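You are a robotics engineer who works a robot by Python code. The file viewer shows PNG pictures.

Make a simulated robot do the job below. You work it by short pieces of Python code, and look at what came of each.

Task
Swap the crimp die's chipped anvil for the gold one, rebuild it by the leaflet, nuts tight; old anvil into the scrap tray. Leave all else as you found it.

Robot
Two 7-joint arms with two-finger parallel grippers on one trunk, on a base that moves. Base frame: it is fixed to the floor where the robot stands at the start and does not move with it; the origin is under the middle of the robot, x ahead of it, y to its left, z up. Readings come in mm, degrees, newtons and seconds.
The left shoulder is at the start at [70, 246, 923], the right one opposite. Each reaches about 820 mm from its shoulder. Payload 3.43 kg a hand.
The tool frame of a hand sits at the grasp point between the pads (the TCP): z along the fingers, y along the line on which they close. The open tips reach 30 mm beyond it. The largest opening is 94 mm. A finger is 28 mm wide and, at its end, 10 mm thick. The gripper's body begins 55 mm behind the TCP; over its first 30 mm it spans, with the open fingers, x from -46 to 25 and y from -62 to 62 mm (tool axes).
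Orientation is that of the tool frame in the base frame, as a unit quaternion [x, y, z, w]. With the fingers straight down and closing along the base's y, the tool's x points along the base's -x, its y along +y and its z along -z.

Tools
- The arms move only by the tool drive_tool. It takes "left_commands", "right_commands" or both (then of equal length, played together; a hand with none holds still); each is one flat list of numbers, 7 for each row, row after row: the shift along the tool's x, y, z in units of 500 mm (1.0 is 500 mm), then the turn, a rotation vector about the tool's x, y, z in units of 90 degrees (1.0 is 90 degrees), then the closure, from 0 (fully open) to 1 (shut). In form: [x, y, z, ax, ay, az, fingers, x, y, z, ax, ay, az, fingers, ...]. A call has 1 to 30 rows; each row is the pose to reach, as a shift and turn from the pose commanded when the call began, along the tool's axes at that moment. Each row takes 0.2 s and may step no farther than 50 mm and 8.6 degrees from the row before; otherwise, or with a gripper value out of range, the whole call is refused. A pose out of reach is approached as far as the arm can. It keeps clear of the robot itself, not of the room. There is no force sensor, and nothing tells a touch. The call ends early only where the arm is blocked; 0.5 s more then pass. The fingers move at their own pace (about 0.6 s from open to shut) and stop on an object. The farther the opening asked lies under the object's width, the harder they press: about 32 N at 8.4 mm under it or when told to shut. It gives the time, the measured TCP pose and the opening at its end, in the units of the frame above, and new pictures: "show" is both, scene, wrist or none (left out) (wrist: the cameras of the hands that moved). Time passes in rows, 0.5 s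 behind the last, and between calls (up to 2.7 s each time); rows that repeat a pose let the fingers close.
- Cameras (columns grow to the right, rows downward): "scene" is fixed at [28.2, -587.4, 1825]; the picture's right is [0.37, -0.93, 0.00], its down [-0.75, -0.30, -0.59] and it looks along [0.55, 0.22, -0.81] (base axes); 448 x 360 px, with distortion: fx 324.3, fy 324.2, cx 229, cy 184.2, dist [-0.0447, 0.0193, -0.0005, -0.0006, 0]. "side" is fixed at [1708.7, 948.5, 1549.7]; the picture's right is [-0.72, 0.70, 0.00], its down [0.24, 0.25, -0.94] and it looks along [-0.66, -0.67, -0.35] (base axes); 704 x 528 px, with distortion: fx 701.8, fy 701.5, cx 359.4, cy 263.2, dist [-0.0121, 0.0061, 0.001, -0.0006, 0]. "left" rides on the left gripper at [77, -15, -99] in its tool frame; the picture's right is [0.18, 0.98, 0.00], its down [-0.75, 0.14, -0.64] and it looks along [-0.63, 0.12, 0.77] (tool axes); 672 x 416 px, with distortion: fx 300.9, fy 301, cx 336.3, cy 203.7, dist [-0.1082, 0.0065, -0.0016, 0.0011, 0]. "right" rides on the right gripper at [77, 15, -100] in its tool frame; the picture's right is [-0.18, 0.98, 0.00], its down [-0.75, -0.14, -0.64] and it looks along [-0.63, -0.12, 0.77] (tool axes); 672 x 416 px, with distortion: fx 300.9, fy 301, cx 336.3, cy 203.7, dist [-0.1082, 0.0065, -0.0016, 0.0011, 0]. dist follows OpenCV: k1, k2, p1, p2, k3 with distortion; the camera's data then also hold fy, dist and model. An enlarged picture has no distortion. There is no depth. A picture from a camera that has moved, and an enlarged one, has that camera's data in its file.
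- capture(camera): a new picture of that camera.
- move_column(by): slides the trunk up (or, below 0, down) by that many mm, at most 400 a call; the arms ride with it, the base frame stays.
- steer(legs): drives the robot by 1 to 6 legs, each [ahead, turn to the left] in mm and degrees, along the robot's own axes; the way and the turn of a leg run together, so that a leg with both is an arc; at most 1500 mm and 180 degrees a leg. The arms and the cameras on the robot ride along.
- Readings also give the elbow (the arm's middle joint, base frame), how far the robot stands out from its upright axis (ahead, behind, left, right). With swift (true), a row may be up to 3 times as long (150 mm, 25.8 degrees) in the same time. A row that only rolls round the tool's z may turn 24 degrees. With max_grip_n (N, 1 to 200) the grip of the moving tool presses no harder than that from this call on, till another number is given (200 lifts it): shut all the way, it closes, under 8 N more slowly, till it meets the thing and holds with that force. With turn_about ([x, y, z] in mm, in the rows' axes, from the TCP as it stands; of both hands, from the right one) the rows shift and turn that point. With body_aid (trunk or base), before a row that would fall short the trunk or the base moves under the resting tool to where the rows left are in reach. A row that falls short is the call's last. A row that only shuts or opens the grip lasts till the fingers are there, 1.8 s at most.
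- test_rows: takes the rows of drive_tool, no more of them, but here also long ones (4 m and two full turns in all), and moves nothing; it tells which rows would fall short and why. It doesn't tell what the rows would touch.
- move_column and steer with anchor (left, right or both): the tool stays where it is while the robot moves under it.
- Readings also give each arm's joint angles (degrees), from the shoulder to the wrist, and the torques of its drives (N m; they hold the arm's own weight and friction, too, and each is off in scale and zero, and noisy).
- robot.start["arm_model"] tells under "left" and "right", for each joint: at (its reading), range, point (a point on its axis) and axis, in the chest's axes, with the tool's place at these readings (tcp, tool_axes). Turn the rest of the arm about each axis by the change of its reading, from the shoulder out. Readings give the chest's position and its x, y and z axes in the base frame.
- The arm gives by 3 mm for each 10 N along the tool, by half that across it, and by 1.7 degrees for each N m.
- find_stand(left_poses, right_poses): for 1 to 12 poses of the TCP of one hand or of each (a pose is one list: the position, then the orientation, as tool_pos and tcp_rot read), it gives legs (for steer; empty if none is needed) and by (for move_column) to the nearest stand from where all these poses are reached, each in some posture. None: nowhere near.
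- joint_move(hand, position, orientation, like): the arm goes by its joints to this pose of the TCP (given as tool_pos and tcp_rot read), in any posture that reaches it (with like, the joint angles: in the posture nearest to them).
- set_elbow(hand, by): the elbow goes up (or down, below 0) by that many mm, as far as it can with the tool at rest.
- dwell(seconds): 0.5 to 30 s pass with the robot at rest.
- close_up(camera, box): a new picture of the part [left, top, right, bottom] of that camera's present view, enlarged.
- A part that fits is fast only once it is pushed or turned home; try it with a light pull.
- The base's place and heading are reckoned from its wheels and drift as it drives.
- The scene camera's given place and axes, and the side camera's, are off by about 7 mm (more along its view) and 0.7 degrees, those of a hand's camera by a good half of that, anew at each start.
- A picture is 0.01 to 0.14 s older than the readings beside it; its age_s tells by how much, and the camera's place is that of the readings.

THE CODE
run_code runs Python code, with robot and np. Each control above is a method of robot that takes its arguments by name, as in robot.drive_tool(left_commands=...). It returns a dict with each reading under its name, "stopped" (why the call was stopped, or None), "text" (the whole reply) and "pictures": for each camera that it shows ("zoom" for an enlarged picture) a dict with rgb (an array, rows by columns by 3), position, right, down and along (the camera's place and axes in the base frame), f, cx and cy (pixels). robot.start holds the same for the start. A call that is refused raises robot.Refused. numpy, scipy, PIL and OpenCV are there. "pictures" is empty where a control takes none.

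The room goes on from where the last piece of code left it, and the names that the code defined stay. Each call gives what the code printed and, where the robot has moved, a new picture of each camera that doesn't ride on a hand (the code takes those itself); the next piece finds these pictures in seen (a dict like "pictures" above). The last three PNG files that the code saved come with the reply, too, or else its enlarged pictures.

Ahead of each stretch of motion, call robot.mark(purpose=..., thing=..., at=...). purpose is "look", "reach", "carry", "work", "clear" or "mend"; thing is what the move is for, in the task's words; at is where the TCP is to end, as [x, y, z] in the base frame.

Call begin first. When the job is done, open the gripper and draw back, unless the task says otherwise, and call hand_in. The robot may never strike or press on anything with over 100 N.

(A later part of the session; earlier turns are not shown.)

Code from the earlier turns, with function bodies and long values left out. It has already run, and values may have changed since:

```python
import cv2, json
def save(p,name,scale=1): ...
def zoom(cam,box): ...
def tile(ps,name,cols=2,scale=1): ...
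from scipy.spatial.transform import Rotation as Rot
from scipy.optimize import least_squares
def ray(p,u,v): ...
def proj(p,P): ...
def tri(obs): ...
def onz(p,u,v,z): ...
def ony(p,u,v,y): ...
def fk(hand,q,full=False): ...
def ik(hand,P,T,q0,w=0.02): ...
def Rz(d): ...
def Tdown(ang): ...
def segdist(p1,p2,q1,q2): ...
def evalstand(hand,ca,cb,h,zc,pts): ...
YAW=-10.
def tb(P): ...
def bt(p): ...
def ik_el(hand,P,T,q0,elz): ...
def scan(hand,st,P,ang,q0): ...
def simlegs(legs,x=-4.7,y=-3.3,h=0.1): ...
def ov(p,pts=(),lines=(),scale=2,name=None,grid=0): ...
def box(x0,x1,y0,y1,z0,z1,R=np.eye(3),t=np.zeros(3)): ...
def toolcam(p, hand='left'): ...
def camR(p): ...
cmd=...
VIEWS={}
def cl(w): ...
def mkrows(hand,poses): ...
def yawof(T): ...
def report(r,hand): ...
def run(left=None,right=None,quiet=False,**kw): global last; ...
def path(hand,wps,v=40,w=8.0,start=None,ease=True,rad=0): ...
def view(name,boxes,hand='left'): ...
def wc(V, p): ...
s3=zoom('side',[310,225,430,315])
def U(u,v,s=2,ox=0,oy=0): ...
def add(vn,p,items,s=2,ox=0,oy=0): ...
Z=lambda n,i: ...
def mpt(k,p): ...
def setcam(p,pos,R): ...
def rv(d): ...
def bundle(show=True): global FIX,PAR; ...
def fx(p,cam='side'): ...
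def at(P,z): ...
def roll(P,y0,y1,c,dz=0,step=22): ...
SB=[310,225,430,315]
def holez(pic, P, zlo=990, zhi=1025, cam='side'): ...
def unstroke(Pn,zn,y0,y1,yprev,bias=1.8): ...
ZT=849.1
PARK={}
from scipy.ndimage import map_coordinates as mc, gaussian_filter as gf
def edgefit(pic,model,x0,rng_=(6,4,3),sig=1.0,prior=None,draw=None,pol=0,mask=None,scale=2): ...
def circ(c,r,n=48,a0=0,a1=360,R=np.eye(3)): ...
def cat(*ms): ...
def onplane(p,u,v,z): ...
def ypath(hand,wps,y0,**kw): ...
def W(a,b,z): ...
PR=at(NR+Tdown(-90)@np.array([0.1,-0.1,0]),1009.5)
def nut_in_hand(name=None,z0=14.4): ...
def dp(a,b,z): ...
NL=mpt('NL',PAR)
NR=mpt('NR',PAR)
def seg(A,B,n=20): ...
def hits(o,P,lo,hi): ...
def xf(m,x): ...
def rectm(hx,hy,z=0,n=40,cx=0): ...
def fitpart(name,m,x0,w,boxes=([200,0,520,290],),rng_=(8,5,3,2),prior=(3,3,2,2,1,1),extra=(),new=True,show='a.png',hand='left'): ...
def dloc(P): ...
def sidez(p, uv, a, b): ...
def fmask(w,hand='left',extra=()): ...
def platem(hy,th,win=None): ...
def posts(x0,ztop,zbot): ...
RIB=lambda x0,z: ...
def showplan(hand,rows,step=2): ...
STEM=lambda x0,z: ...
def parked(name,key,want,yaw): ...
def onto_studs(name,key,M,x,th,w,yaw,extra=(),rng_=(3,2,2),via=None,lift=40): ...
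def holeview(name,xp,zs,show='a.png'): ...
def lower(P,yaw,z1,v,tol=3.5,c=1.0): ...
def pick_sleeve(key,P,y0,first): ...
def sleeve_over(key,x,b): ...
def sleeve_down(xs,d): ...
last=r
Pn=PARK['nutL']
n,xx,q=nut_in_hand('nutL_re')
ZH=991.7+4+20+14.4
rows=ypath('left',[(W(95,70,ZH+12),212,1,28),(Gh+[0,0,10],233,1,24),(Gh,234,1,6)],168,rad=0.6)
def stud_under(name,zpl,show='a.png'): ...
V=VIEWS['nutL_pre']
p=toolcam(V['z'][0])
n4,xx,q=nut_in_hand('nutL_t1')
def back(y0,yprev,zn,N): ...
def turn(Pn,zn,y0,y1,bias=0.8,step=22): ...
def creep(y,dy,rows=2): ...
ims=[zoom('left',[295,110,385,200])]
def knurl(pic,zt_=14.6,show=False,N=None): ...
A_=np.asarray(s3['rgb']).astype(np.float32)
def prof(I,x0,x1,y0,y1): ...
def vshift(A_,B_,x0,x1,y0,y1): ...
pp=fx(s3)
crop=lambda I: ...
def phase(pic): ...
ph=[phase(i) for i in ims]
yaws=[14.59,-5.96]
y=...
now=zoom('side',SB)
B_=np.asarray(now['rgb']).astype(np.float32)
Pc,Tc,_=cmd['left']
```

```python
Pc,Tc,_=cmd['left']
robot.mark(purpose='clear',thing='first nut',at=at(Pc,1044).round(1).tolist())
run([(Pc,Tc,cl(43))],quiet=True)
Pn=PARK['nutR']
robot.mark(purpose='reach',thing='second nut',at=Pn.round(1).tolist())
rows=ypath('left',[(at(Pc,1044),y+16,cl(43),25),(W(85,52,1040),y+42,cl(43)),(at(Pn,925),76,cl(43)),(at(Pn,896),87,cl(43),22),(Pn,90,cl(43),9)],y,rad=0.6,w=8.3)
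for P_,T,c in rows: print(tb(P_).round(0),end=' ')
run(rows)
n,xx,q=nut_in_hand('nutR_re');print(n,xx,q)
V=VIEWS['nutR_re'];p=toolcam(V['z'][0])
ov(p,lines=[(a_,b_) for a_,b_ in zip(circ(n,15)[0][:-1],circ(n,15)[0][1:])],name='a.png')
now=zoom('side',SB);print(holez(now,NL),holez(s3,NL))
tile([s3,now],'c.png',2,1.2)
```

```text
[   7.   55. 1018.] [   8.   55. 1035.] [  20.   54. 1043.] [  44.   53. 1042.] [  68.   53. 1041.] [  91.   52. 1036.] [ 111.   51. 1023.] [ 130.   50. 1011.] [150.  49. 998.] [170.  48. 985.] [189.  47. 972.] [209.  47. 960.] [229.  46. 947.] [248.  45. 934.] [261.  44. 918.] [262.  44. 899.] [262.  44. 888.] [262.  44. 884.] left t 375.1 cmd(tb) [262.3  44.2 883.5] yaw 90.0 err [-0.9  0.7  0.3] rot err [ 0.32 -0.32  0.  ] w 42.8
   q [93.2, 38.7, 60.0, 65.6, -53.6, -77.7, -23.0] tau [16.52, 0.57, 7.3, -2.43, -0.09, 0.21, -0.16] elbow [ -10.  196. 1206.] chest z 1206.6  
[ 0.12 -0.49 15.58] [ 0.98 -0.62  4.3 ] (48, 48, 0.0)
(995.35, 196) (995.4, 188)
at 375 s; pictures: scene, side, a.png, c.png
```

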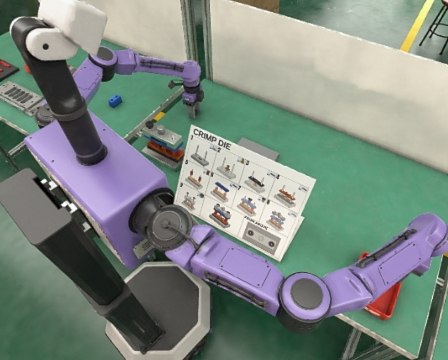

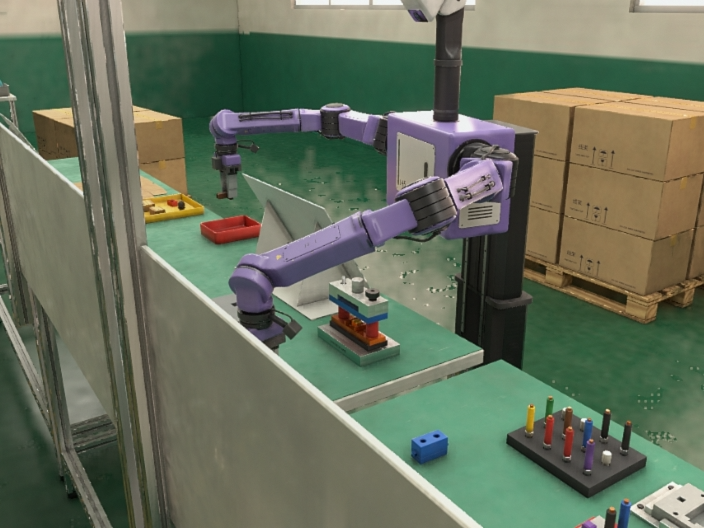

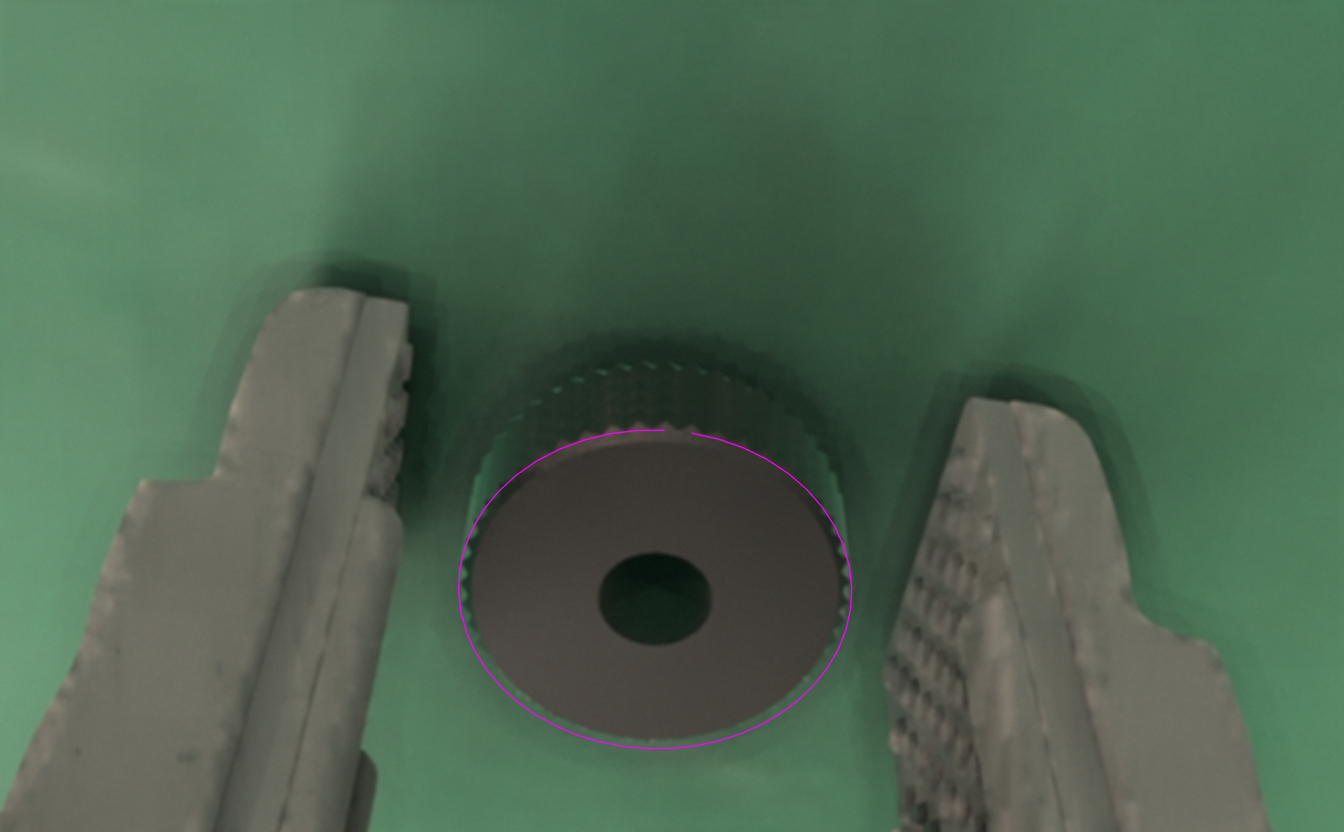

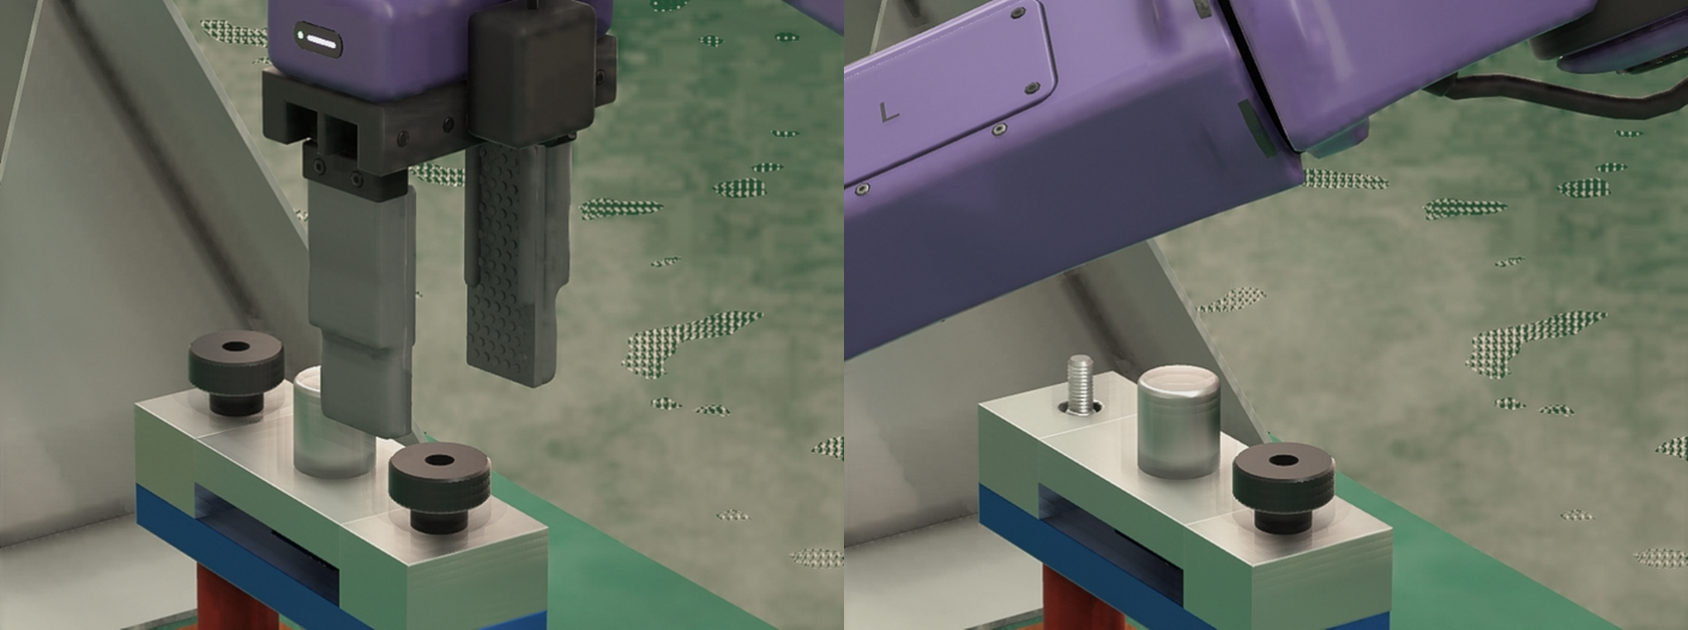

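```python
Pg=Pn+Tdown(90)@np.array([0.7,-0.5,0.6])
run([(Pg,Tdown(90),cl(36)),(Pg,Tdown(90),1.0)])
n0,xx,q=nut_in_hand('nutR_re2');print(n0,xx,q)
robot.mark(purpose='carry',thing='second nut',at=at(PR,1014.5).round(1).tolist())
rows=ypath('left',[(Pg+[0,0,8],90,1,4),(Pg+[0,0,35],102,1,16)],90,rad=0.6)
run(rows,quiet=True)
n1,xx,q=nut_in_hand('nutR_re3');print(n1,xx,q,last['left_width'])
assert abs(n1[2]-n0[2])<2 and last['left_width']>27
Gh=at(PR,ZH)-Tdown(208)@np.array([xx[0],xx[1],0])
rows=ypath('left',[(W(95,-28,ZH+12),175,1,28),(Gh+[0,0,10],206,1,24),(Gh,208,1,6)],102,rad=0.6,w=8.3)
for P_,T,c in rows: print(tb(P_).round(0),end=' ')
run(rows)
n2,xx,q=nut_in_hand('nutR_pre0');print(n2,xx,q)
zpl=last['left_tool_pos'][2]-975.5
h=stud_under('nutR_h',zpl)
s_=zoom('side',SB);print(holez(s_,NR,1005,1025))
tile([s_],'c.png',1,1.5)
```

```text
left t 375.8 cmd(tb) [261.7  44.8 882.9] yaw 90.0 err [-0.9  0.5  0.7] rot err [ 0.24 -0.41  0.  ] w 28.8
   q [93.2, 38.9, 59.9, 65.9, -53.7, -77.5, -23.1] tau [15.54, 2.02, 6.14, -1.8, -0.08, -0.16, -0.24] elbow [  -7.  199. 1206.] chest z 1206.7  
[ 0.28  0.04 15.2 ] [ 0.86 -0.05  4.31] (48, 48, 0.01)
[ 0.21  0.04 15.3 ] [ 0.86 -0.07  4.31] (48, 48, 0.01) 28.8
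[253.  41. 925.] [235.  33. 938.] [217.  25. 951.] [199.  17. 965.] [181.   9. 978.] [163.   1. 992.] [ 144.   -6. 1005.] [ 126.  -14. 1019.] [ 108.  -22. 1032.] [  89.  -30. 1041.] [  68.  -36. 1041.] [  46.  -43. 1041.] [  24.  -49. 1040.] [   9.  -54. 1038.] [   8.  -54. 1033.] [   8.  -54. 1030.] left t 381.0 cmd(tb) [   7.5  -54.4 1030.1] yaw -152.0 err [-2.2 -0.1 -0.8] rot err [ 0.31 -0.28 -0.23] w 0.1
   q [144.3, 39.2, 37.1, 130.4, -45.1, -68.6, 133.1] tau [9.59, -1.12, 6.69, -4.1, -0.13, 0.22, -0.17] elbow [ -89.  224. 1382.] chest z 1206.9  
[-13.88   5.15  34.69] [0.82 2.36 3.69] (18, 14, 0.44)
plate hole in tool [0.13 0.18 6.4 ] (21, 10, 1.0)
(1018.55, 8)
at 381 s; pictures: scene, side, a.png, c.png
```

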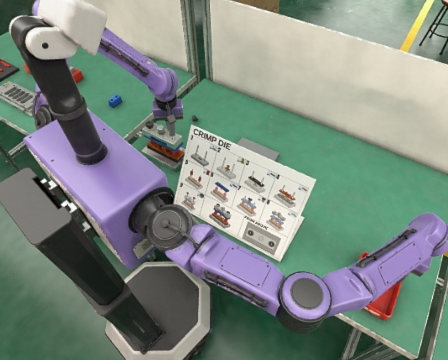

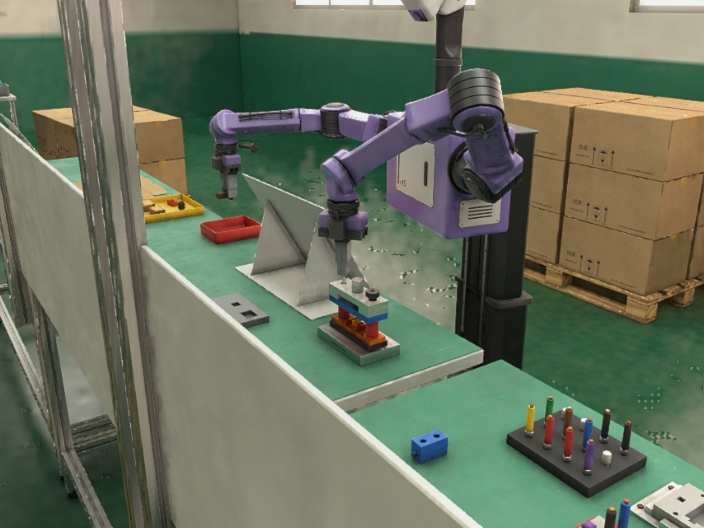

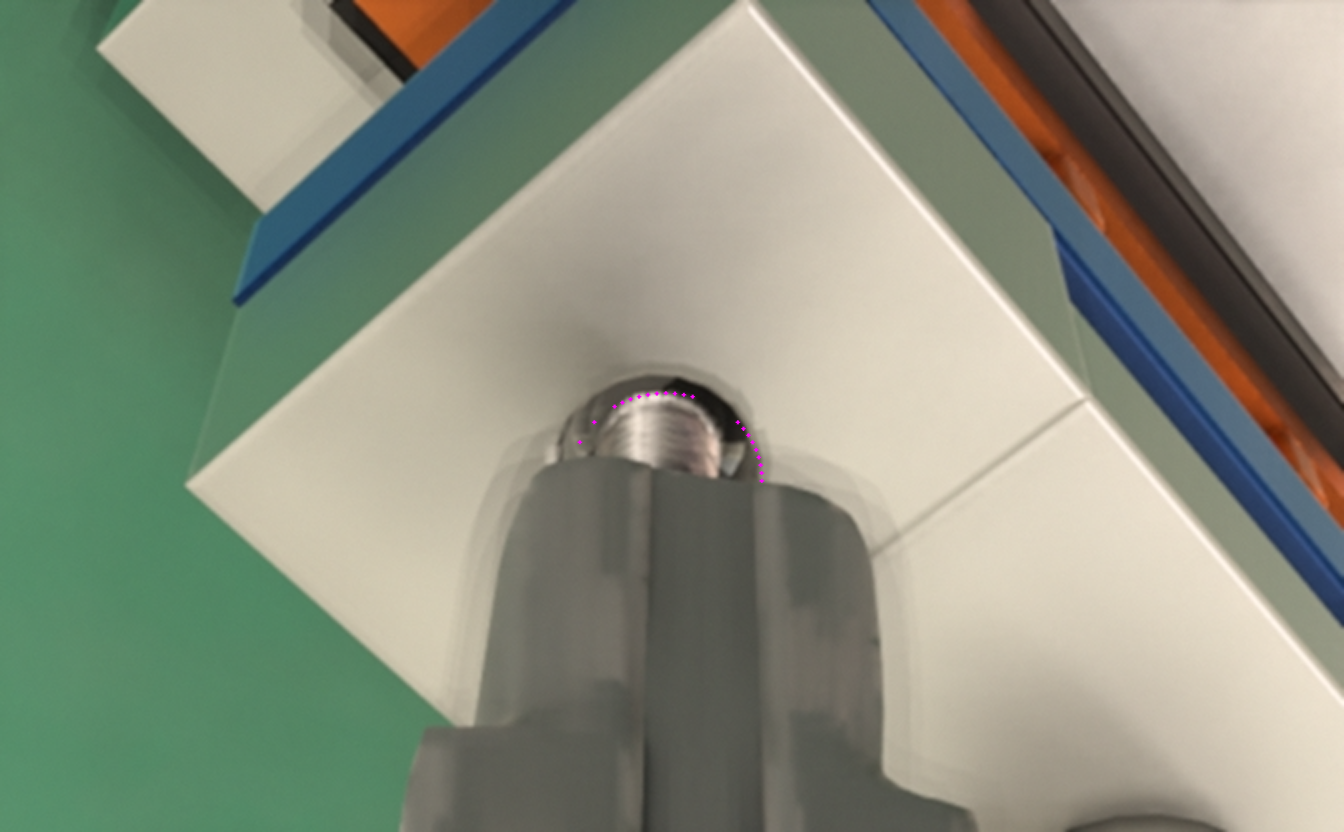

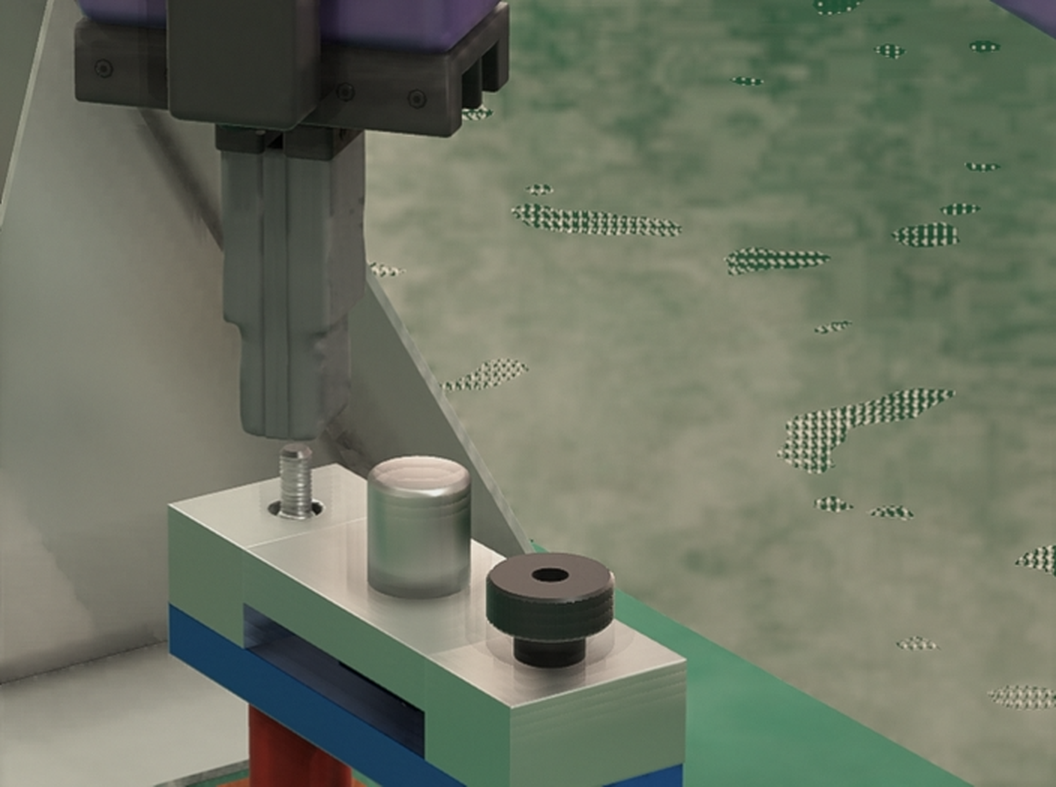

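```python
sc=zoom('scene',[160,85,240,150]);sd=zoom('side',[200,280,360,400]);hp=robot.capture(camera='left')['pictures']['left']
tile([sc],'a.png',1,2.5);tile([sd],'b.png',1,1.6);tile([hp],'c.png',1,2)
```

```text
at 381 s; pictures: a.png, b.png, c.png
```

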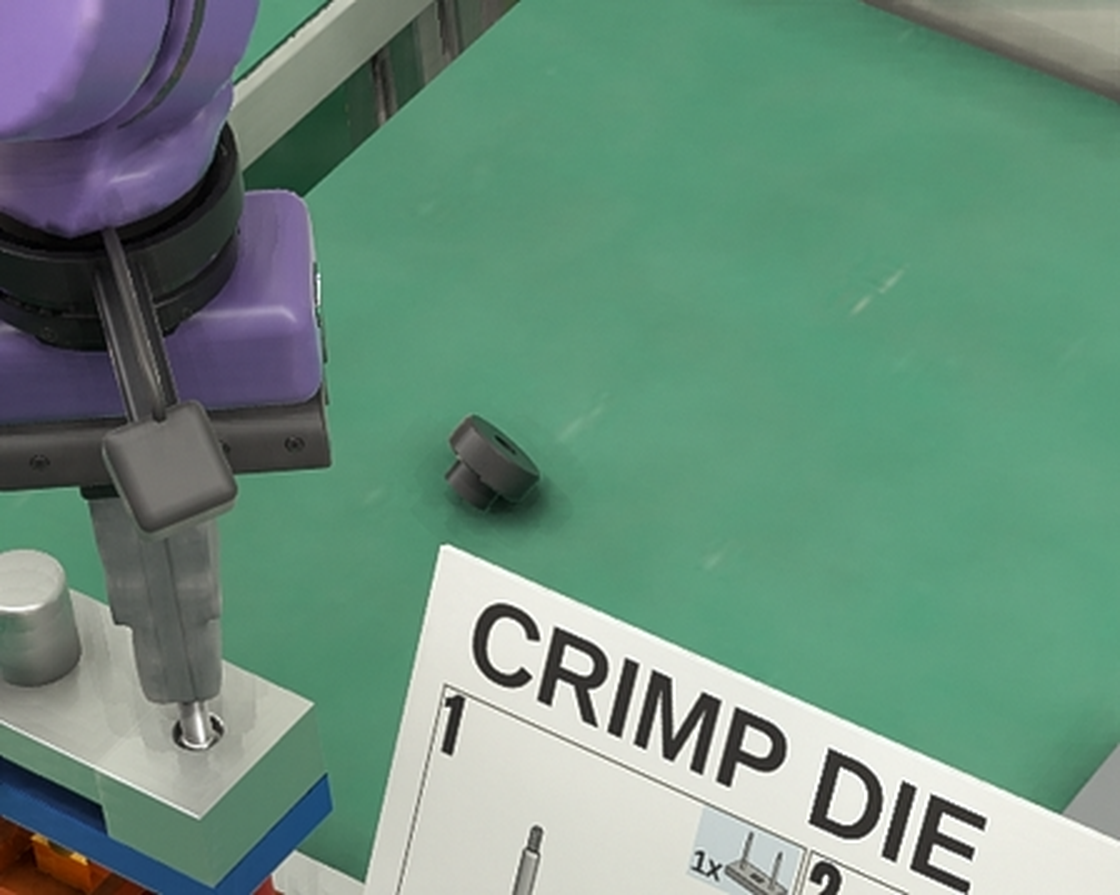

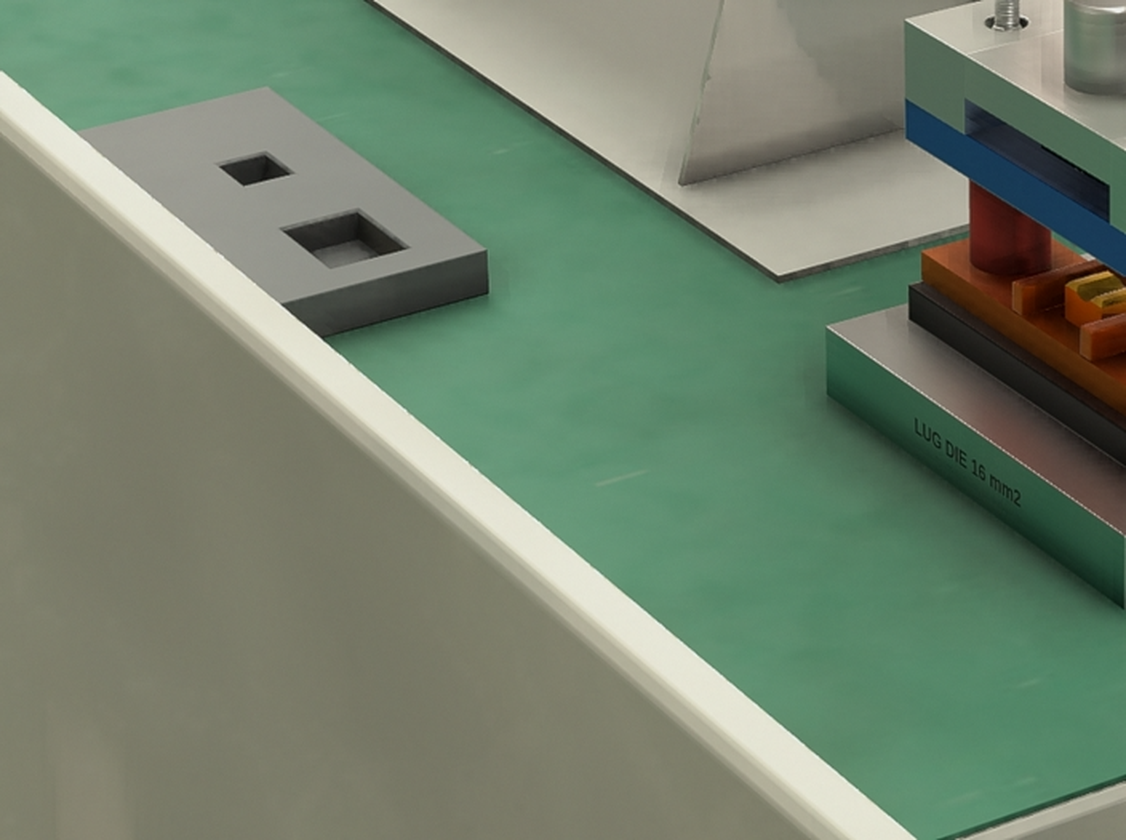

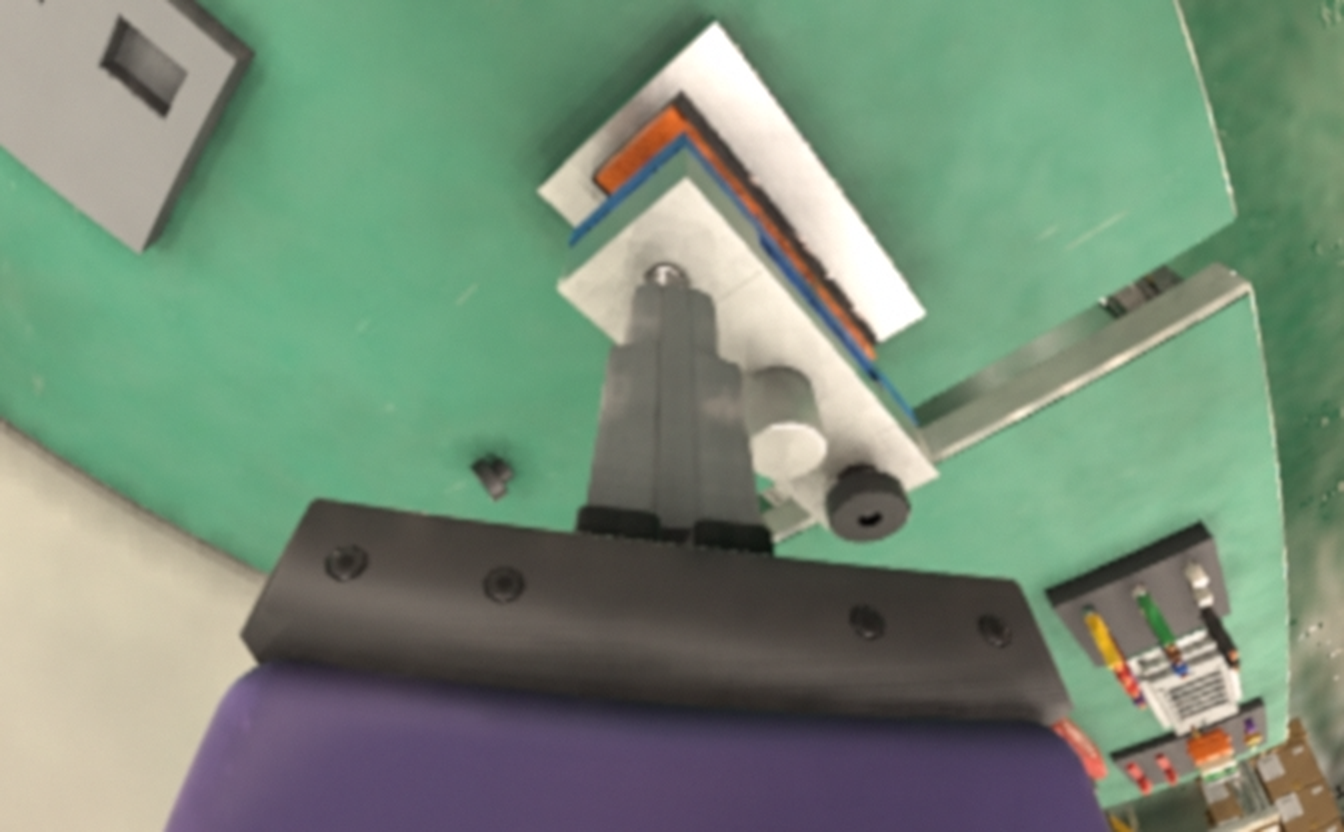

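```python
V=view('nutdrop',[[221,221,271,257]]);sc=zoom('scene',[185,108,205,128])
tile([V['z'][0]],'a.png',1,2);tile([sc],'b.png',1,2.5)
ph_=wc(V,V['z'][0]);ps=fx(sc,'scene')
print(np.shape(sc['rgb']),np.shape(V['z'][0]['rgb']))
print(tb(onz(ph_,336,208,ZT+13)),tb(onz(ps,sc['rgb'].shape[1]*0.5,sc['rgb'].shape[0]*0.5,ZT+13)))
print(last['text'])
```

```text
(358, 448, 3) (416, 672, 3)
[230.82  18.86 862.1 ] [236.81  19.92 862.1 ]
t: 381.0
left_tool_pos: [736.8, -91.6, 1029.3]
left_tcp_rot: [-0.24, 0.971, 0.002, 0.003]
left_width: 0.1
left_joint angles: [144.3, 39.2, 37.1, 130.4, -45.1, -68.6, 133.1]
left_joint torques: [9.59, -1.12, 6.69, -4.1, -0.13, 0.22, -0.17]
left_elbow: [692.2, 199.2, 1382.0]
right_tool_pos: [495.2, -870.0, 1009.2]
right_tcp_rot: [0.088, 0.996, 0.001, 0.0]
right_width: 35.3
right_joint angles: [106.2, 83.4, 70.1, 68.2, -53.4, -105.7, 6.2]
right_joint torques: [10.25, -5.26, 8.5, -0.36, -0.06, 0.07, 0.03]
right_elbow: [247.5, -642.7, 1214.6]
left joints allow a turn about the tool's z of: [330.0, -110.0]
trunk travel left (down, up): [-788.0, 52.0]
robot x, y, heading: [327.9, -103.8, -22.0]
stands out: [497.0, 272.0, 492.0, 704.0]
chest position: [324.1, -102.9, 1206.9]
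chest axes: [[0.9275, -0.3738, -0.0003], [0.3738, 0.9275, 0.0003], [0.0002, -0.0004, 1.0]]
at 381 s; pictures: a.png, b.png
```

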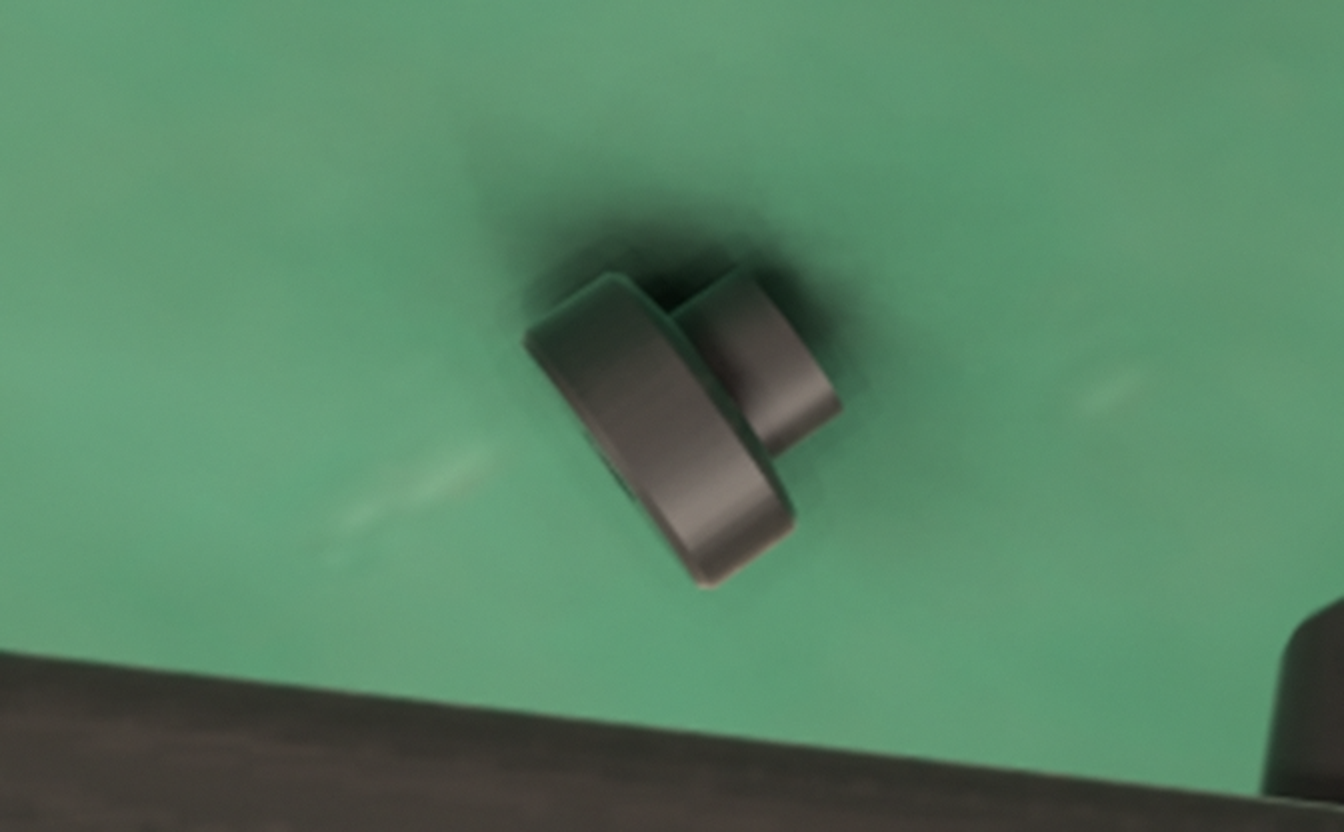

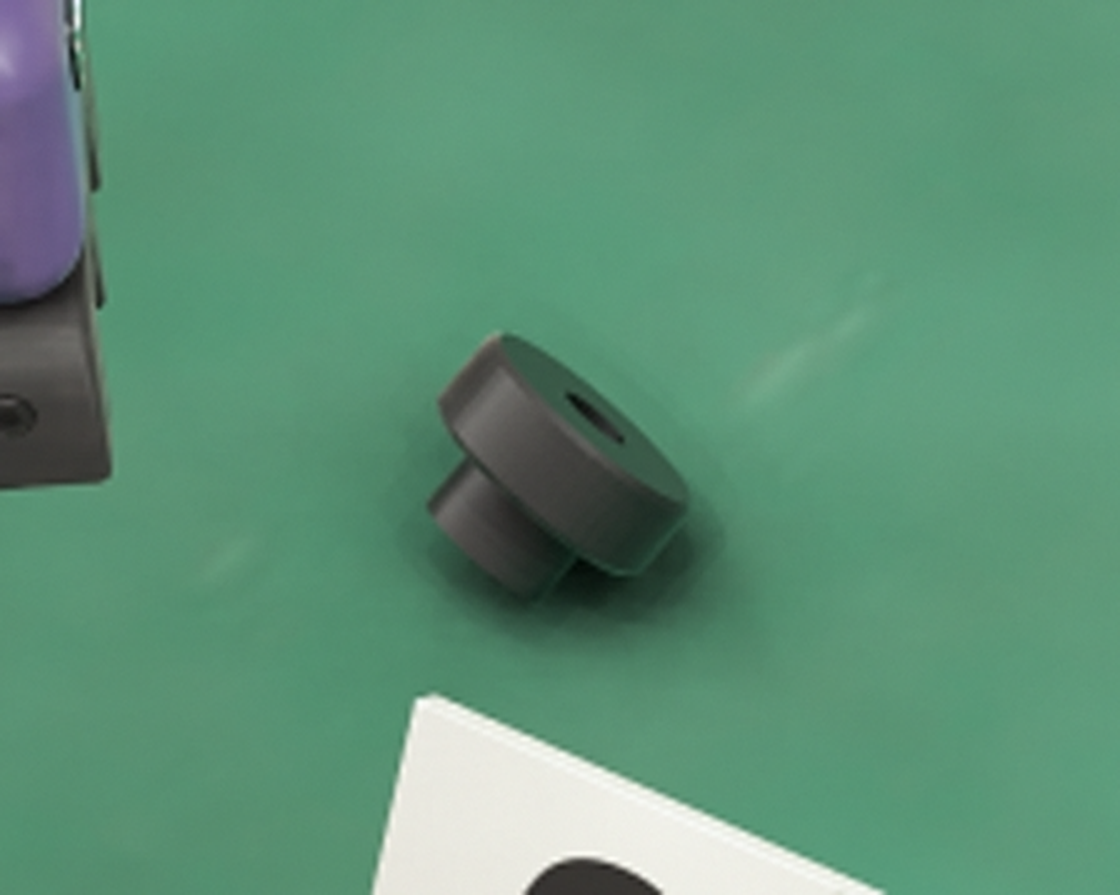

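```python
def nutpts(c,az,el):
    ax=Rz(YAW)@np.array([np.cos(np.radians(el))*np.cos(np.radians(az)),np.cos(np.radians(el))*np.sin(np.radians(az)),np.sin(np.radians(el))])
    return ax,np.array([c+ax*5.5,c-ax*5.5,c-ax*14.5])
V['Tf']=Rot.from_quat(V['r']['left_tcp_rot']).as_matrix();V['Pf']=np.array(V['r']['left_tool_pos'])-Rz(YAW)@np.array([-1.7,1.1,0])
ph_=wc(V,V['z'][0])
oh=np.array([U(615,464.5),U(707,397),U(792.5,335.5)]);os_=np.array([U(596,417,2.5),U(534,488.5,2.5),U(478.5,554,2.5)])
def res(x):
    el=x[3];zc=ZT+15*np.cos(np.radians(el))+5*np.sin(np.radians(el))
    ax,Q=nutpts(W(x[0],x[1],zc),x[2],el)
    return np.r_[(proj(ph_,Q)-oh).ravel(),(proj(ps,Q)-os_-x[4:6]).ravel(),x[4:6]*0.02]
sol=least_squares(res,[232,19,-30,35,0,0]);print(sol.x.round(1),sol.fun.round(1))
an,bn,az,el=sol.x[:4];NC=W(an,bn,ZT+15*np.cos(np.radians(el))+5*np.sin(np.radians(el)));NAX,_=nutpts(NC,az,el);print(tb(NC),NAX)
def nutlines(c,ax):
    u=np.cross(ax,[0,0,1.]);u=u/np.linalg.norm(u) if np.linalg.norm(u)>1e-3 else np.array([1.,0,0]);v=np.cross(ax,u);th=np.linspace(0,2*np.pi,25);L_=[]
    for h,r_ in ((5.5,14),(5.5,4.3),(-5.5,15),(-14.5,8.5)):
        Q=c+ax*h+r_*(np.cos(th)[:,None]*u+np.sin(th)[:,None]*v);L_+=list(zip(Q[:-1],Q[1:]))
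    return L_
ov(ph_,lines=nutlines(NC,NAX),name='a.png');ov(ps,lines=nutlines(NC,NAX),name='b.png')
# the partition behind the bench, from the hand picture
pf=wc(V,V['full'])
for uv in ((3,422),(130,505),(262,574)): print('wall foot',tb(onz(pf,*U(*uv),ZT)).round(0))
pside=fx(robot.capture(camera='side')['pictures']['side'])
for uv in ((150,246),(330,402),(470,522)):
    o,d=ray(pside,*uv);print([tb(o+d*t).round(0) for t in [(bt_-tb(o)[0])/(tb(o+d)[0]-tb(o)[0]) for bt_ in (400,450,500)]])
```

```text
[231.3  17.2 -16.1  27.6  -5.2   4.9] [-0.9  0.5  1.9 -1.2 -1.   0.7 -0.5  0.3 -0.6  1.   1.1 -1.3 -0.1  0.1]
[231.3   17.22 864.71] [ 0.8  -0.39  0.46]
wall foot [ 509. -273.  849.]
wall foot [ 514. -158.  849.]
wall foot [511. -37. 849.]
[array([ 400., -108., 1121.]), array([ 450.,   60., 1178.]), array([ 500.,  228., 1235.])]
[array([ 400.,  526., 1108.]), array([ 450.,  609., 1166.]), array([ 500.,  691., 1225.])]
[array([ 400.,  766., 1104.]), array([ 450.,  816., 1163.]), array([ 500.,  866., 1223.])]
at 381 s; pictures: a.png, b.png
```

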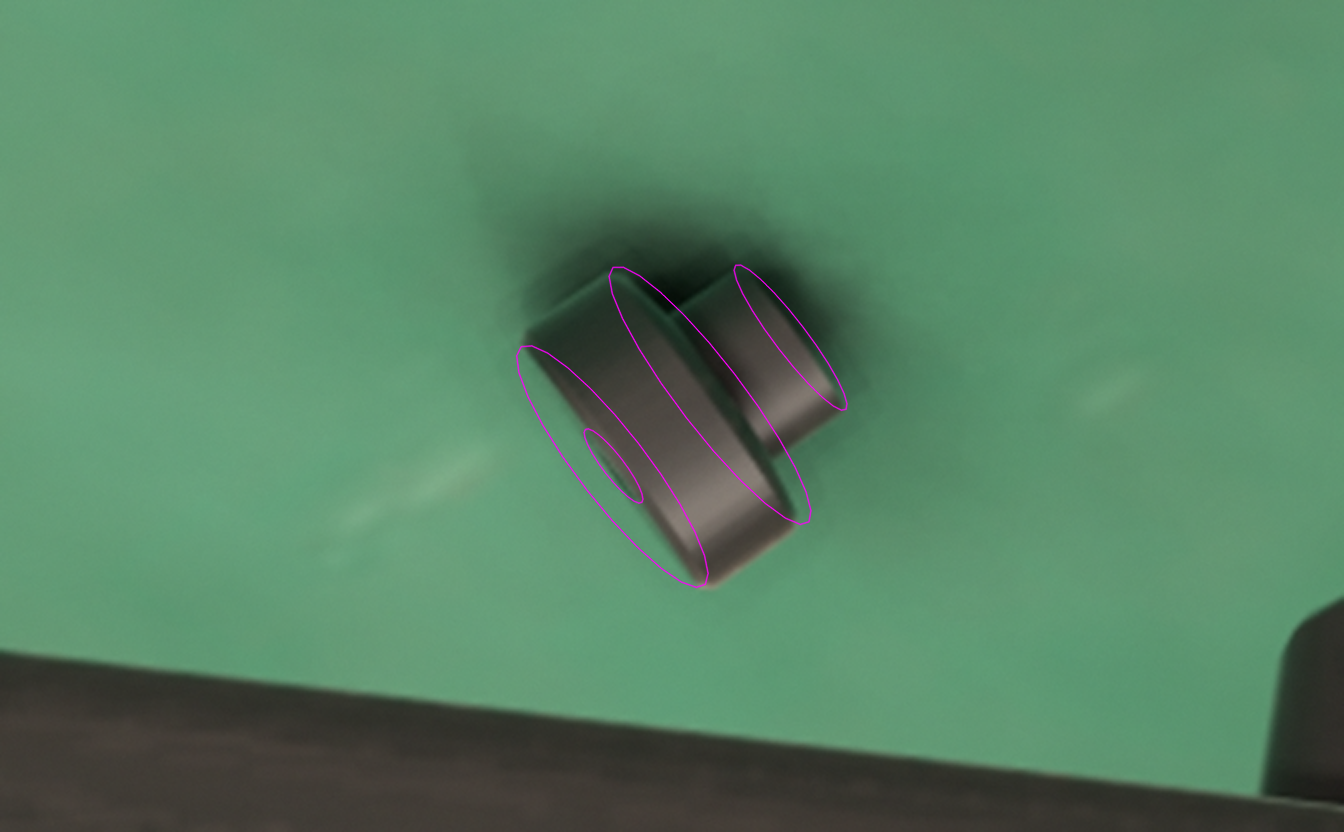

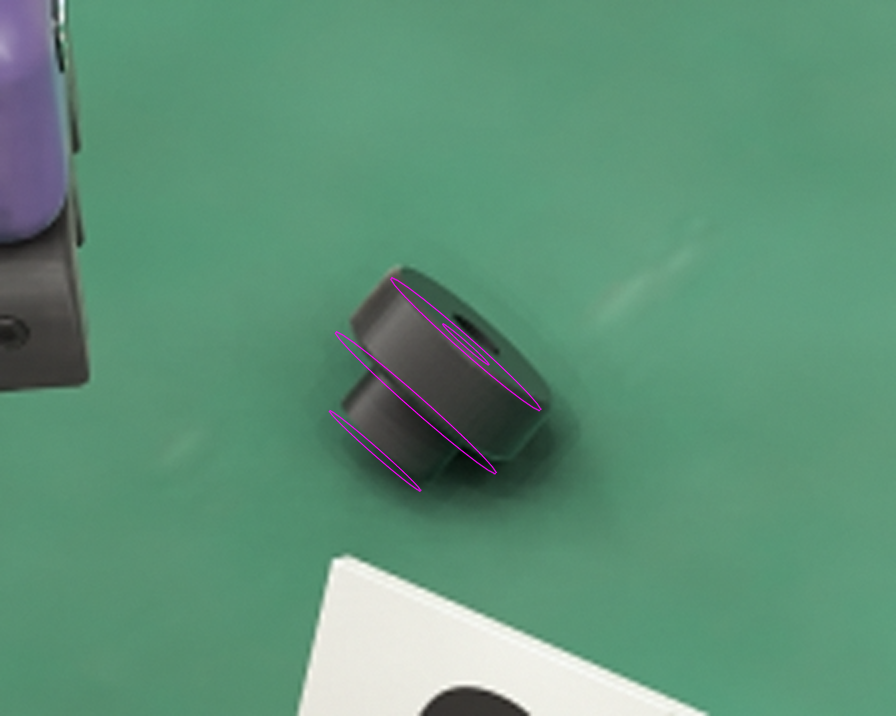

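```python
def res(x):
    el=x[3];zc=ZT+15*np.cos(np.radians(el))+5*np.sin(np.radians(el))
    c=W(x[0],x[1],zc);ax,Q=nutpts(c,x[2],el);nz=lambda v:v/np.linalg.norm(v)
    return np.r_[(proj(ph_,Q)-oh).ravel(),(proj(ps,Q)-os_-x[4:6]).ravel(),x[4:6]*0.02,(ax@nz(ph_['position']-c)-0.03)*80,(ax@nz(np.array(ps['position'])-c)-0.26)*80]
sol=least_squares(res,[232,19,-30,35,0,0]);print(sol.x.round(1),sol.fun.round(1))
an,bn,az,el=sol.x[:4];NC=W(an,bn,ZT+15*np.cos(np.radians(el))+5*np.sin(np.radians(el)));NAX,_=nutpts(NC,az,el);print(tb(NC),NAX)
ov(ph_,lines=nutlines(NC,NAX),name='a.png');ov(ps,lines=nutlines(NC,NAX),name='b.png')
Ry=lambda d:Rot.from_euler('y',d,degrees=True).as_matrix()
YN=az+YAW+180;TILT=90-el
def Tlean(yaw,t): # wrist leans toward tool +x by t
    return Tdown(yaw)@Ry(-t)
print('check',(-Tlean(YN,-TILT)[:,2]).round(2),NAX.round(2))
print([(j['range']) for j in robot.start['arm_model']['left']['joints']] if 'joints' in robot.start['arm_model']['left'] else robot.start['arm_model']['left'].keys())
```

```text
[232.3  17.6 -28.   40.5  -3.6   4.8] [-1.9  0.3  2.2 -1.3 -0.3  1.1 -1.5  0.4 -0.6  1.   2.1 -1.4 -0.1  0.1
  3.5 -4. ]
[232.32  17.64 863.75] [ 0.6  -0.47  0.65]
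check [ 0.6  -0.47  0.65] [ 0.6  -0.47  0.65]
dict_keys(['at', 'range', 'point', 'axis', 'slides', 'tcp', 'tool_axes'])
at 381 s; pictures: a.png, b.png
```

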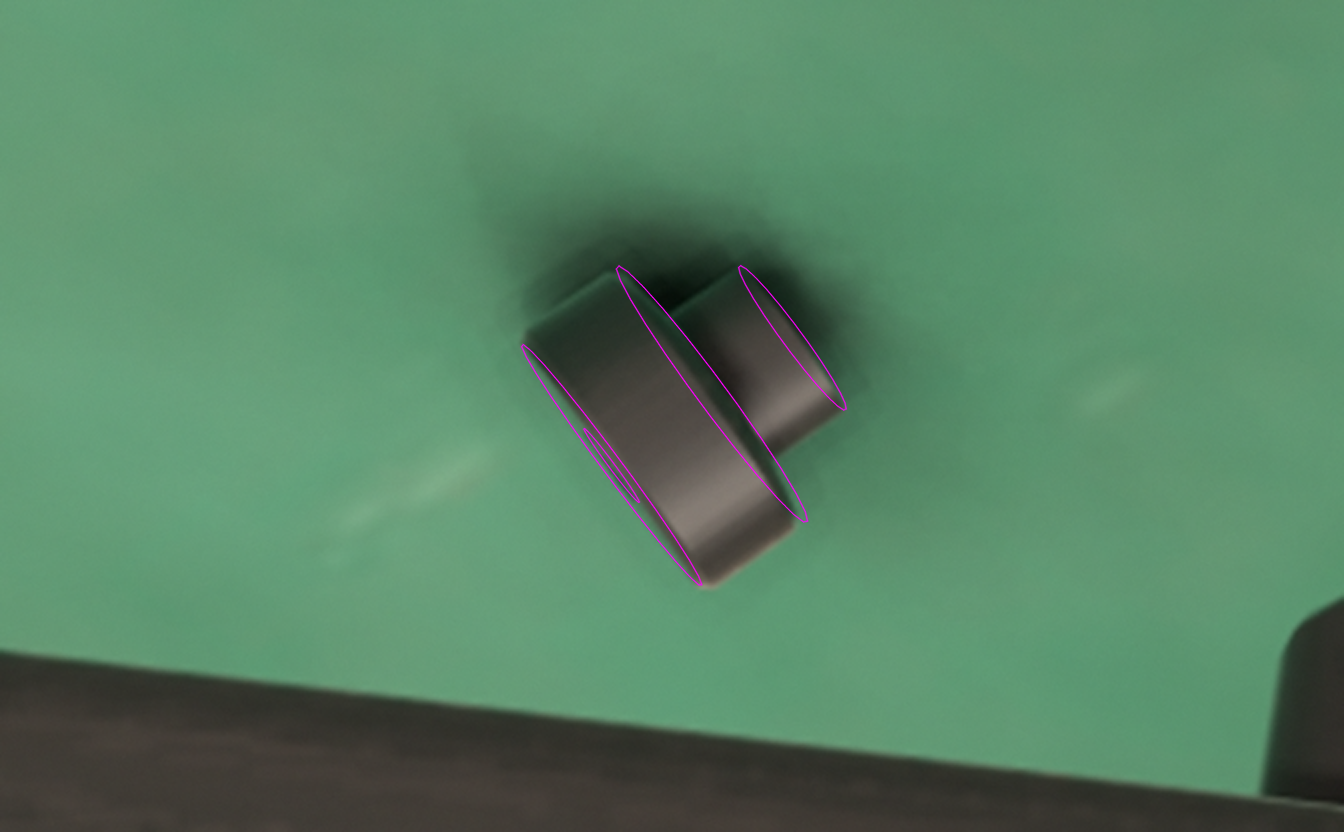

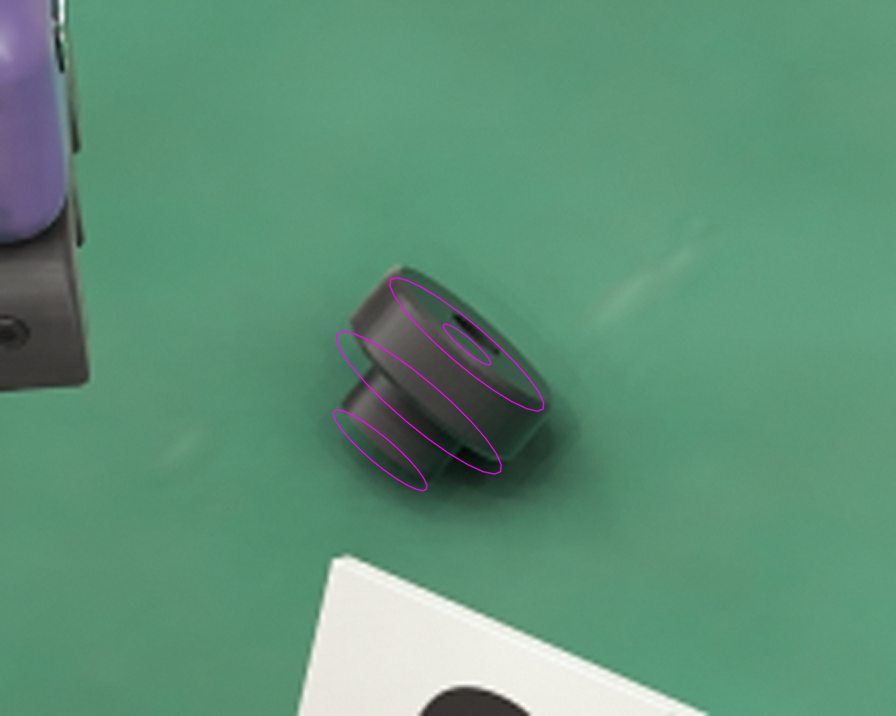

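```python
print(robot.start['arm_model']['left']['range'])
Tp=Tlean(YN,-15);Pp=NC-Tp@np.array([0,0,21.])
for yw,lean in ((YN,35),(110,35),(90,35)):
    Ts=Tlean(yw,lean);Ps=at(NR,1011)-Ts@np.array([0,0,21.])
    ps_=[(W(100,-25,1030),Tlean(185,0),0.5),(Pp-Tp[:,2]*45,Tp,0.5),(Pp,Tp,0.5),(Pp+[0,0,20],Tp,1),(W(110,-40,930),Tlean((YN+yw)/2,5),1),(W(95,-50,1045),Ts,1),(Ps+[0,0,10],Ts,1),(Ps-[0,0,17],Ts,1),(at(PR,1014.5),Tdown(yw+25),.5),(at(PR,1014.5),Tdown(208),.5)]
    r=robot.test_rows(left_commands=mkrows('left',ps_));print(round(yw),r['text'])
```

```text
[[-66.0, 170.0], [-23.0, 147.0], [-147.0, 147.0], [2.0, 144.0], [-164.0, 164.0], [-164.0, 164.0], [-172.0, 172.0]]
142 left hand would fall short: row 7, 8, 9 (row 7: joint 4 at its end (1 is at the shoulder); short by 61.0 mm and 0.0 degrees; another posture of the arm reaches the last pose; with body_aid the robot looks for a place from which the rows are in reach)
110 left hand would fall short: row 7, 8, 9 (row 7: joint 4 at its end (1 is at the shoulder); short by 27.0 mm and 0.0 degrees; another posture of the arm reaches the last pose; with body_aid the robot looks for a place from which the rows are in reach)
90 every row is in reach
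at 381 s; pictures: scene, side
```

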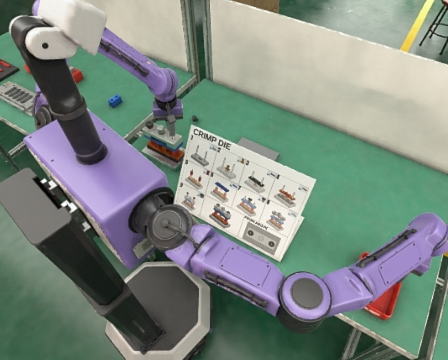

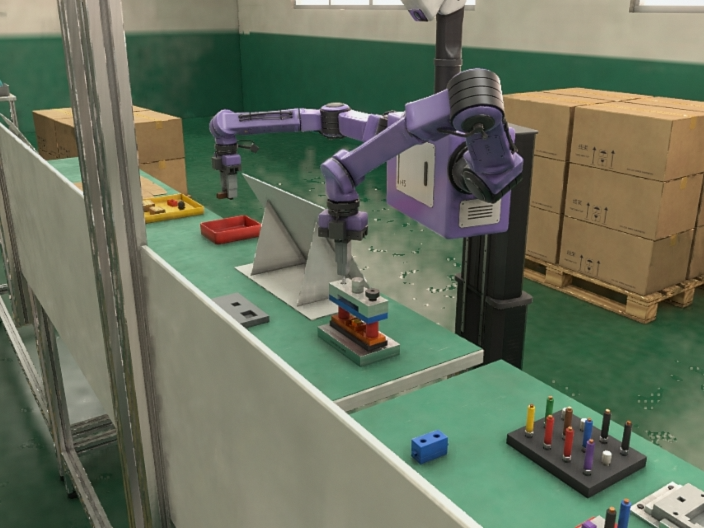

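```python
robot.mark(purpose='mend',thing='second nut that fell from the hand',at=Pp.round(1).tolist())
rows=path('left',[(W(70,-40,1036),Tlean(192,-2),cl(46)),(Pp-Tp[:,2]*75+Rz(YAW)@np.array([-25,0,0]),Tlean(YN+8,-13),cl(46)),(Pp-Tp[:,2]*28,Tp,cl(46),22)],v=36,rad=0.7)
for P_,T,c in rows: print(tb(P_).round(0),end=' ')
run(rows)
V=view('nutdrop2',[[280,70,390,170]]);V['Tf']=Rot.from_quat(V['r']['left_tcp_rot']).as_matrix();p=wc(V,V['z'][0])
ov(p,lines=nutlines(NC,NAX),name='a.png');tile([V['z'][0]],'b.png',1,2)
```

```text
[  22.  -51. 1032.] [  52.  -44. 1034.] [  81.  -37. 1029.] [ 110.  -29. 1016.] [ 138.  -20. 1002.] [166. -12. 988.] [194.  -4. 974.] [220.   4. 959.] [234.   8. 941.] [240.  10. 921.] [244.  12. 911.] left t 383.8 cmd(tb) [243.5  11.7 911.1] yaw 142.0 err [-2.6  1.8 -1.3] rot err [-0.18  0.   -0.02] w 45.4
   q [95.3, 25.9, 53.7, 53.7, -33.3, -97.6, 34.2] tau [17.81, 0.19, 6.35, -3.77, 0.1, -0.19, -0.23] elbow [   9.  137. 1219.] chest z 1208.4
at 384 s; pictures: scene, side, a.png, b.png
```

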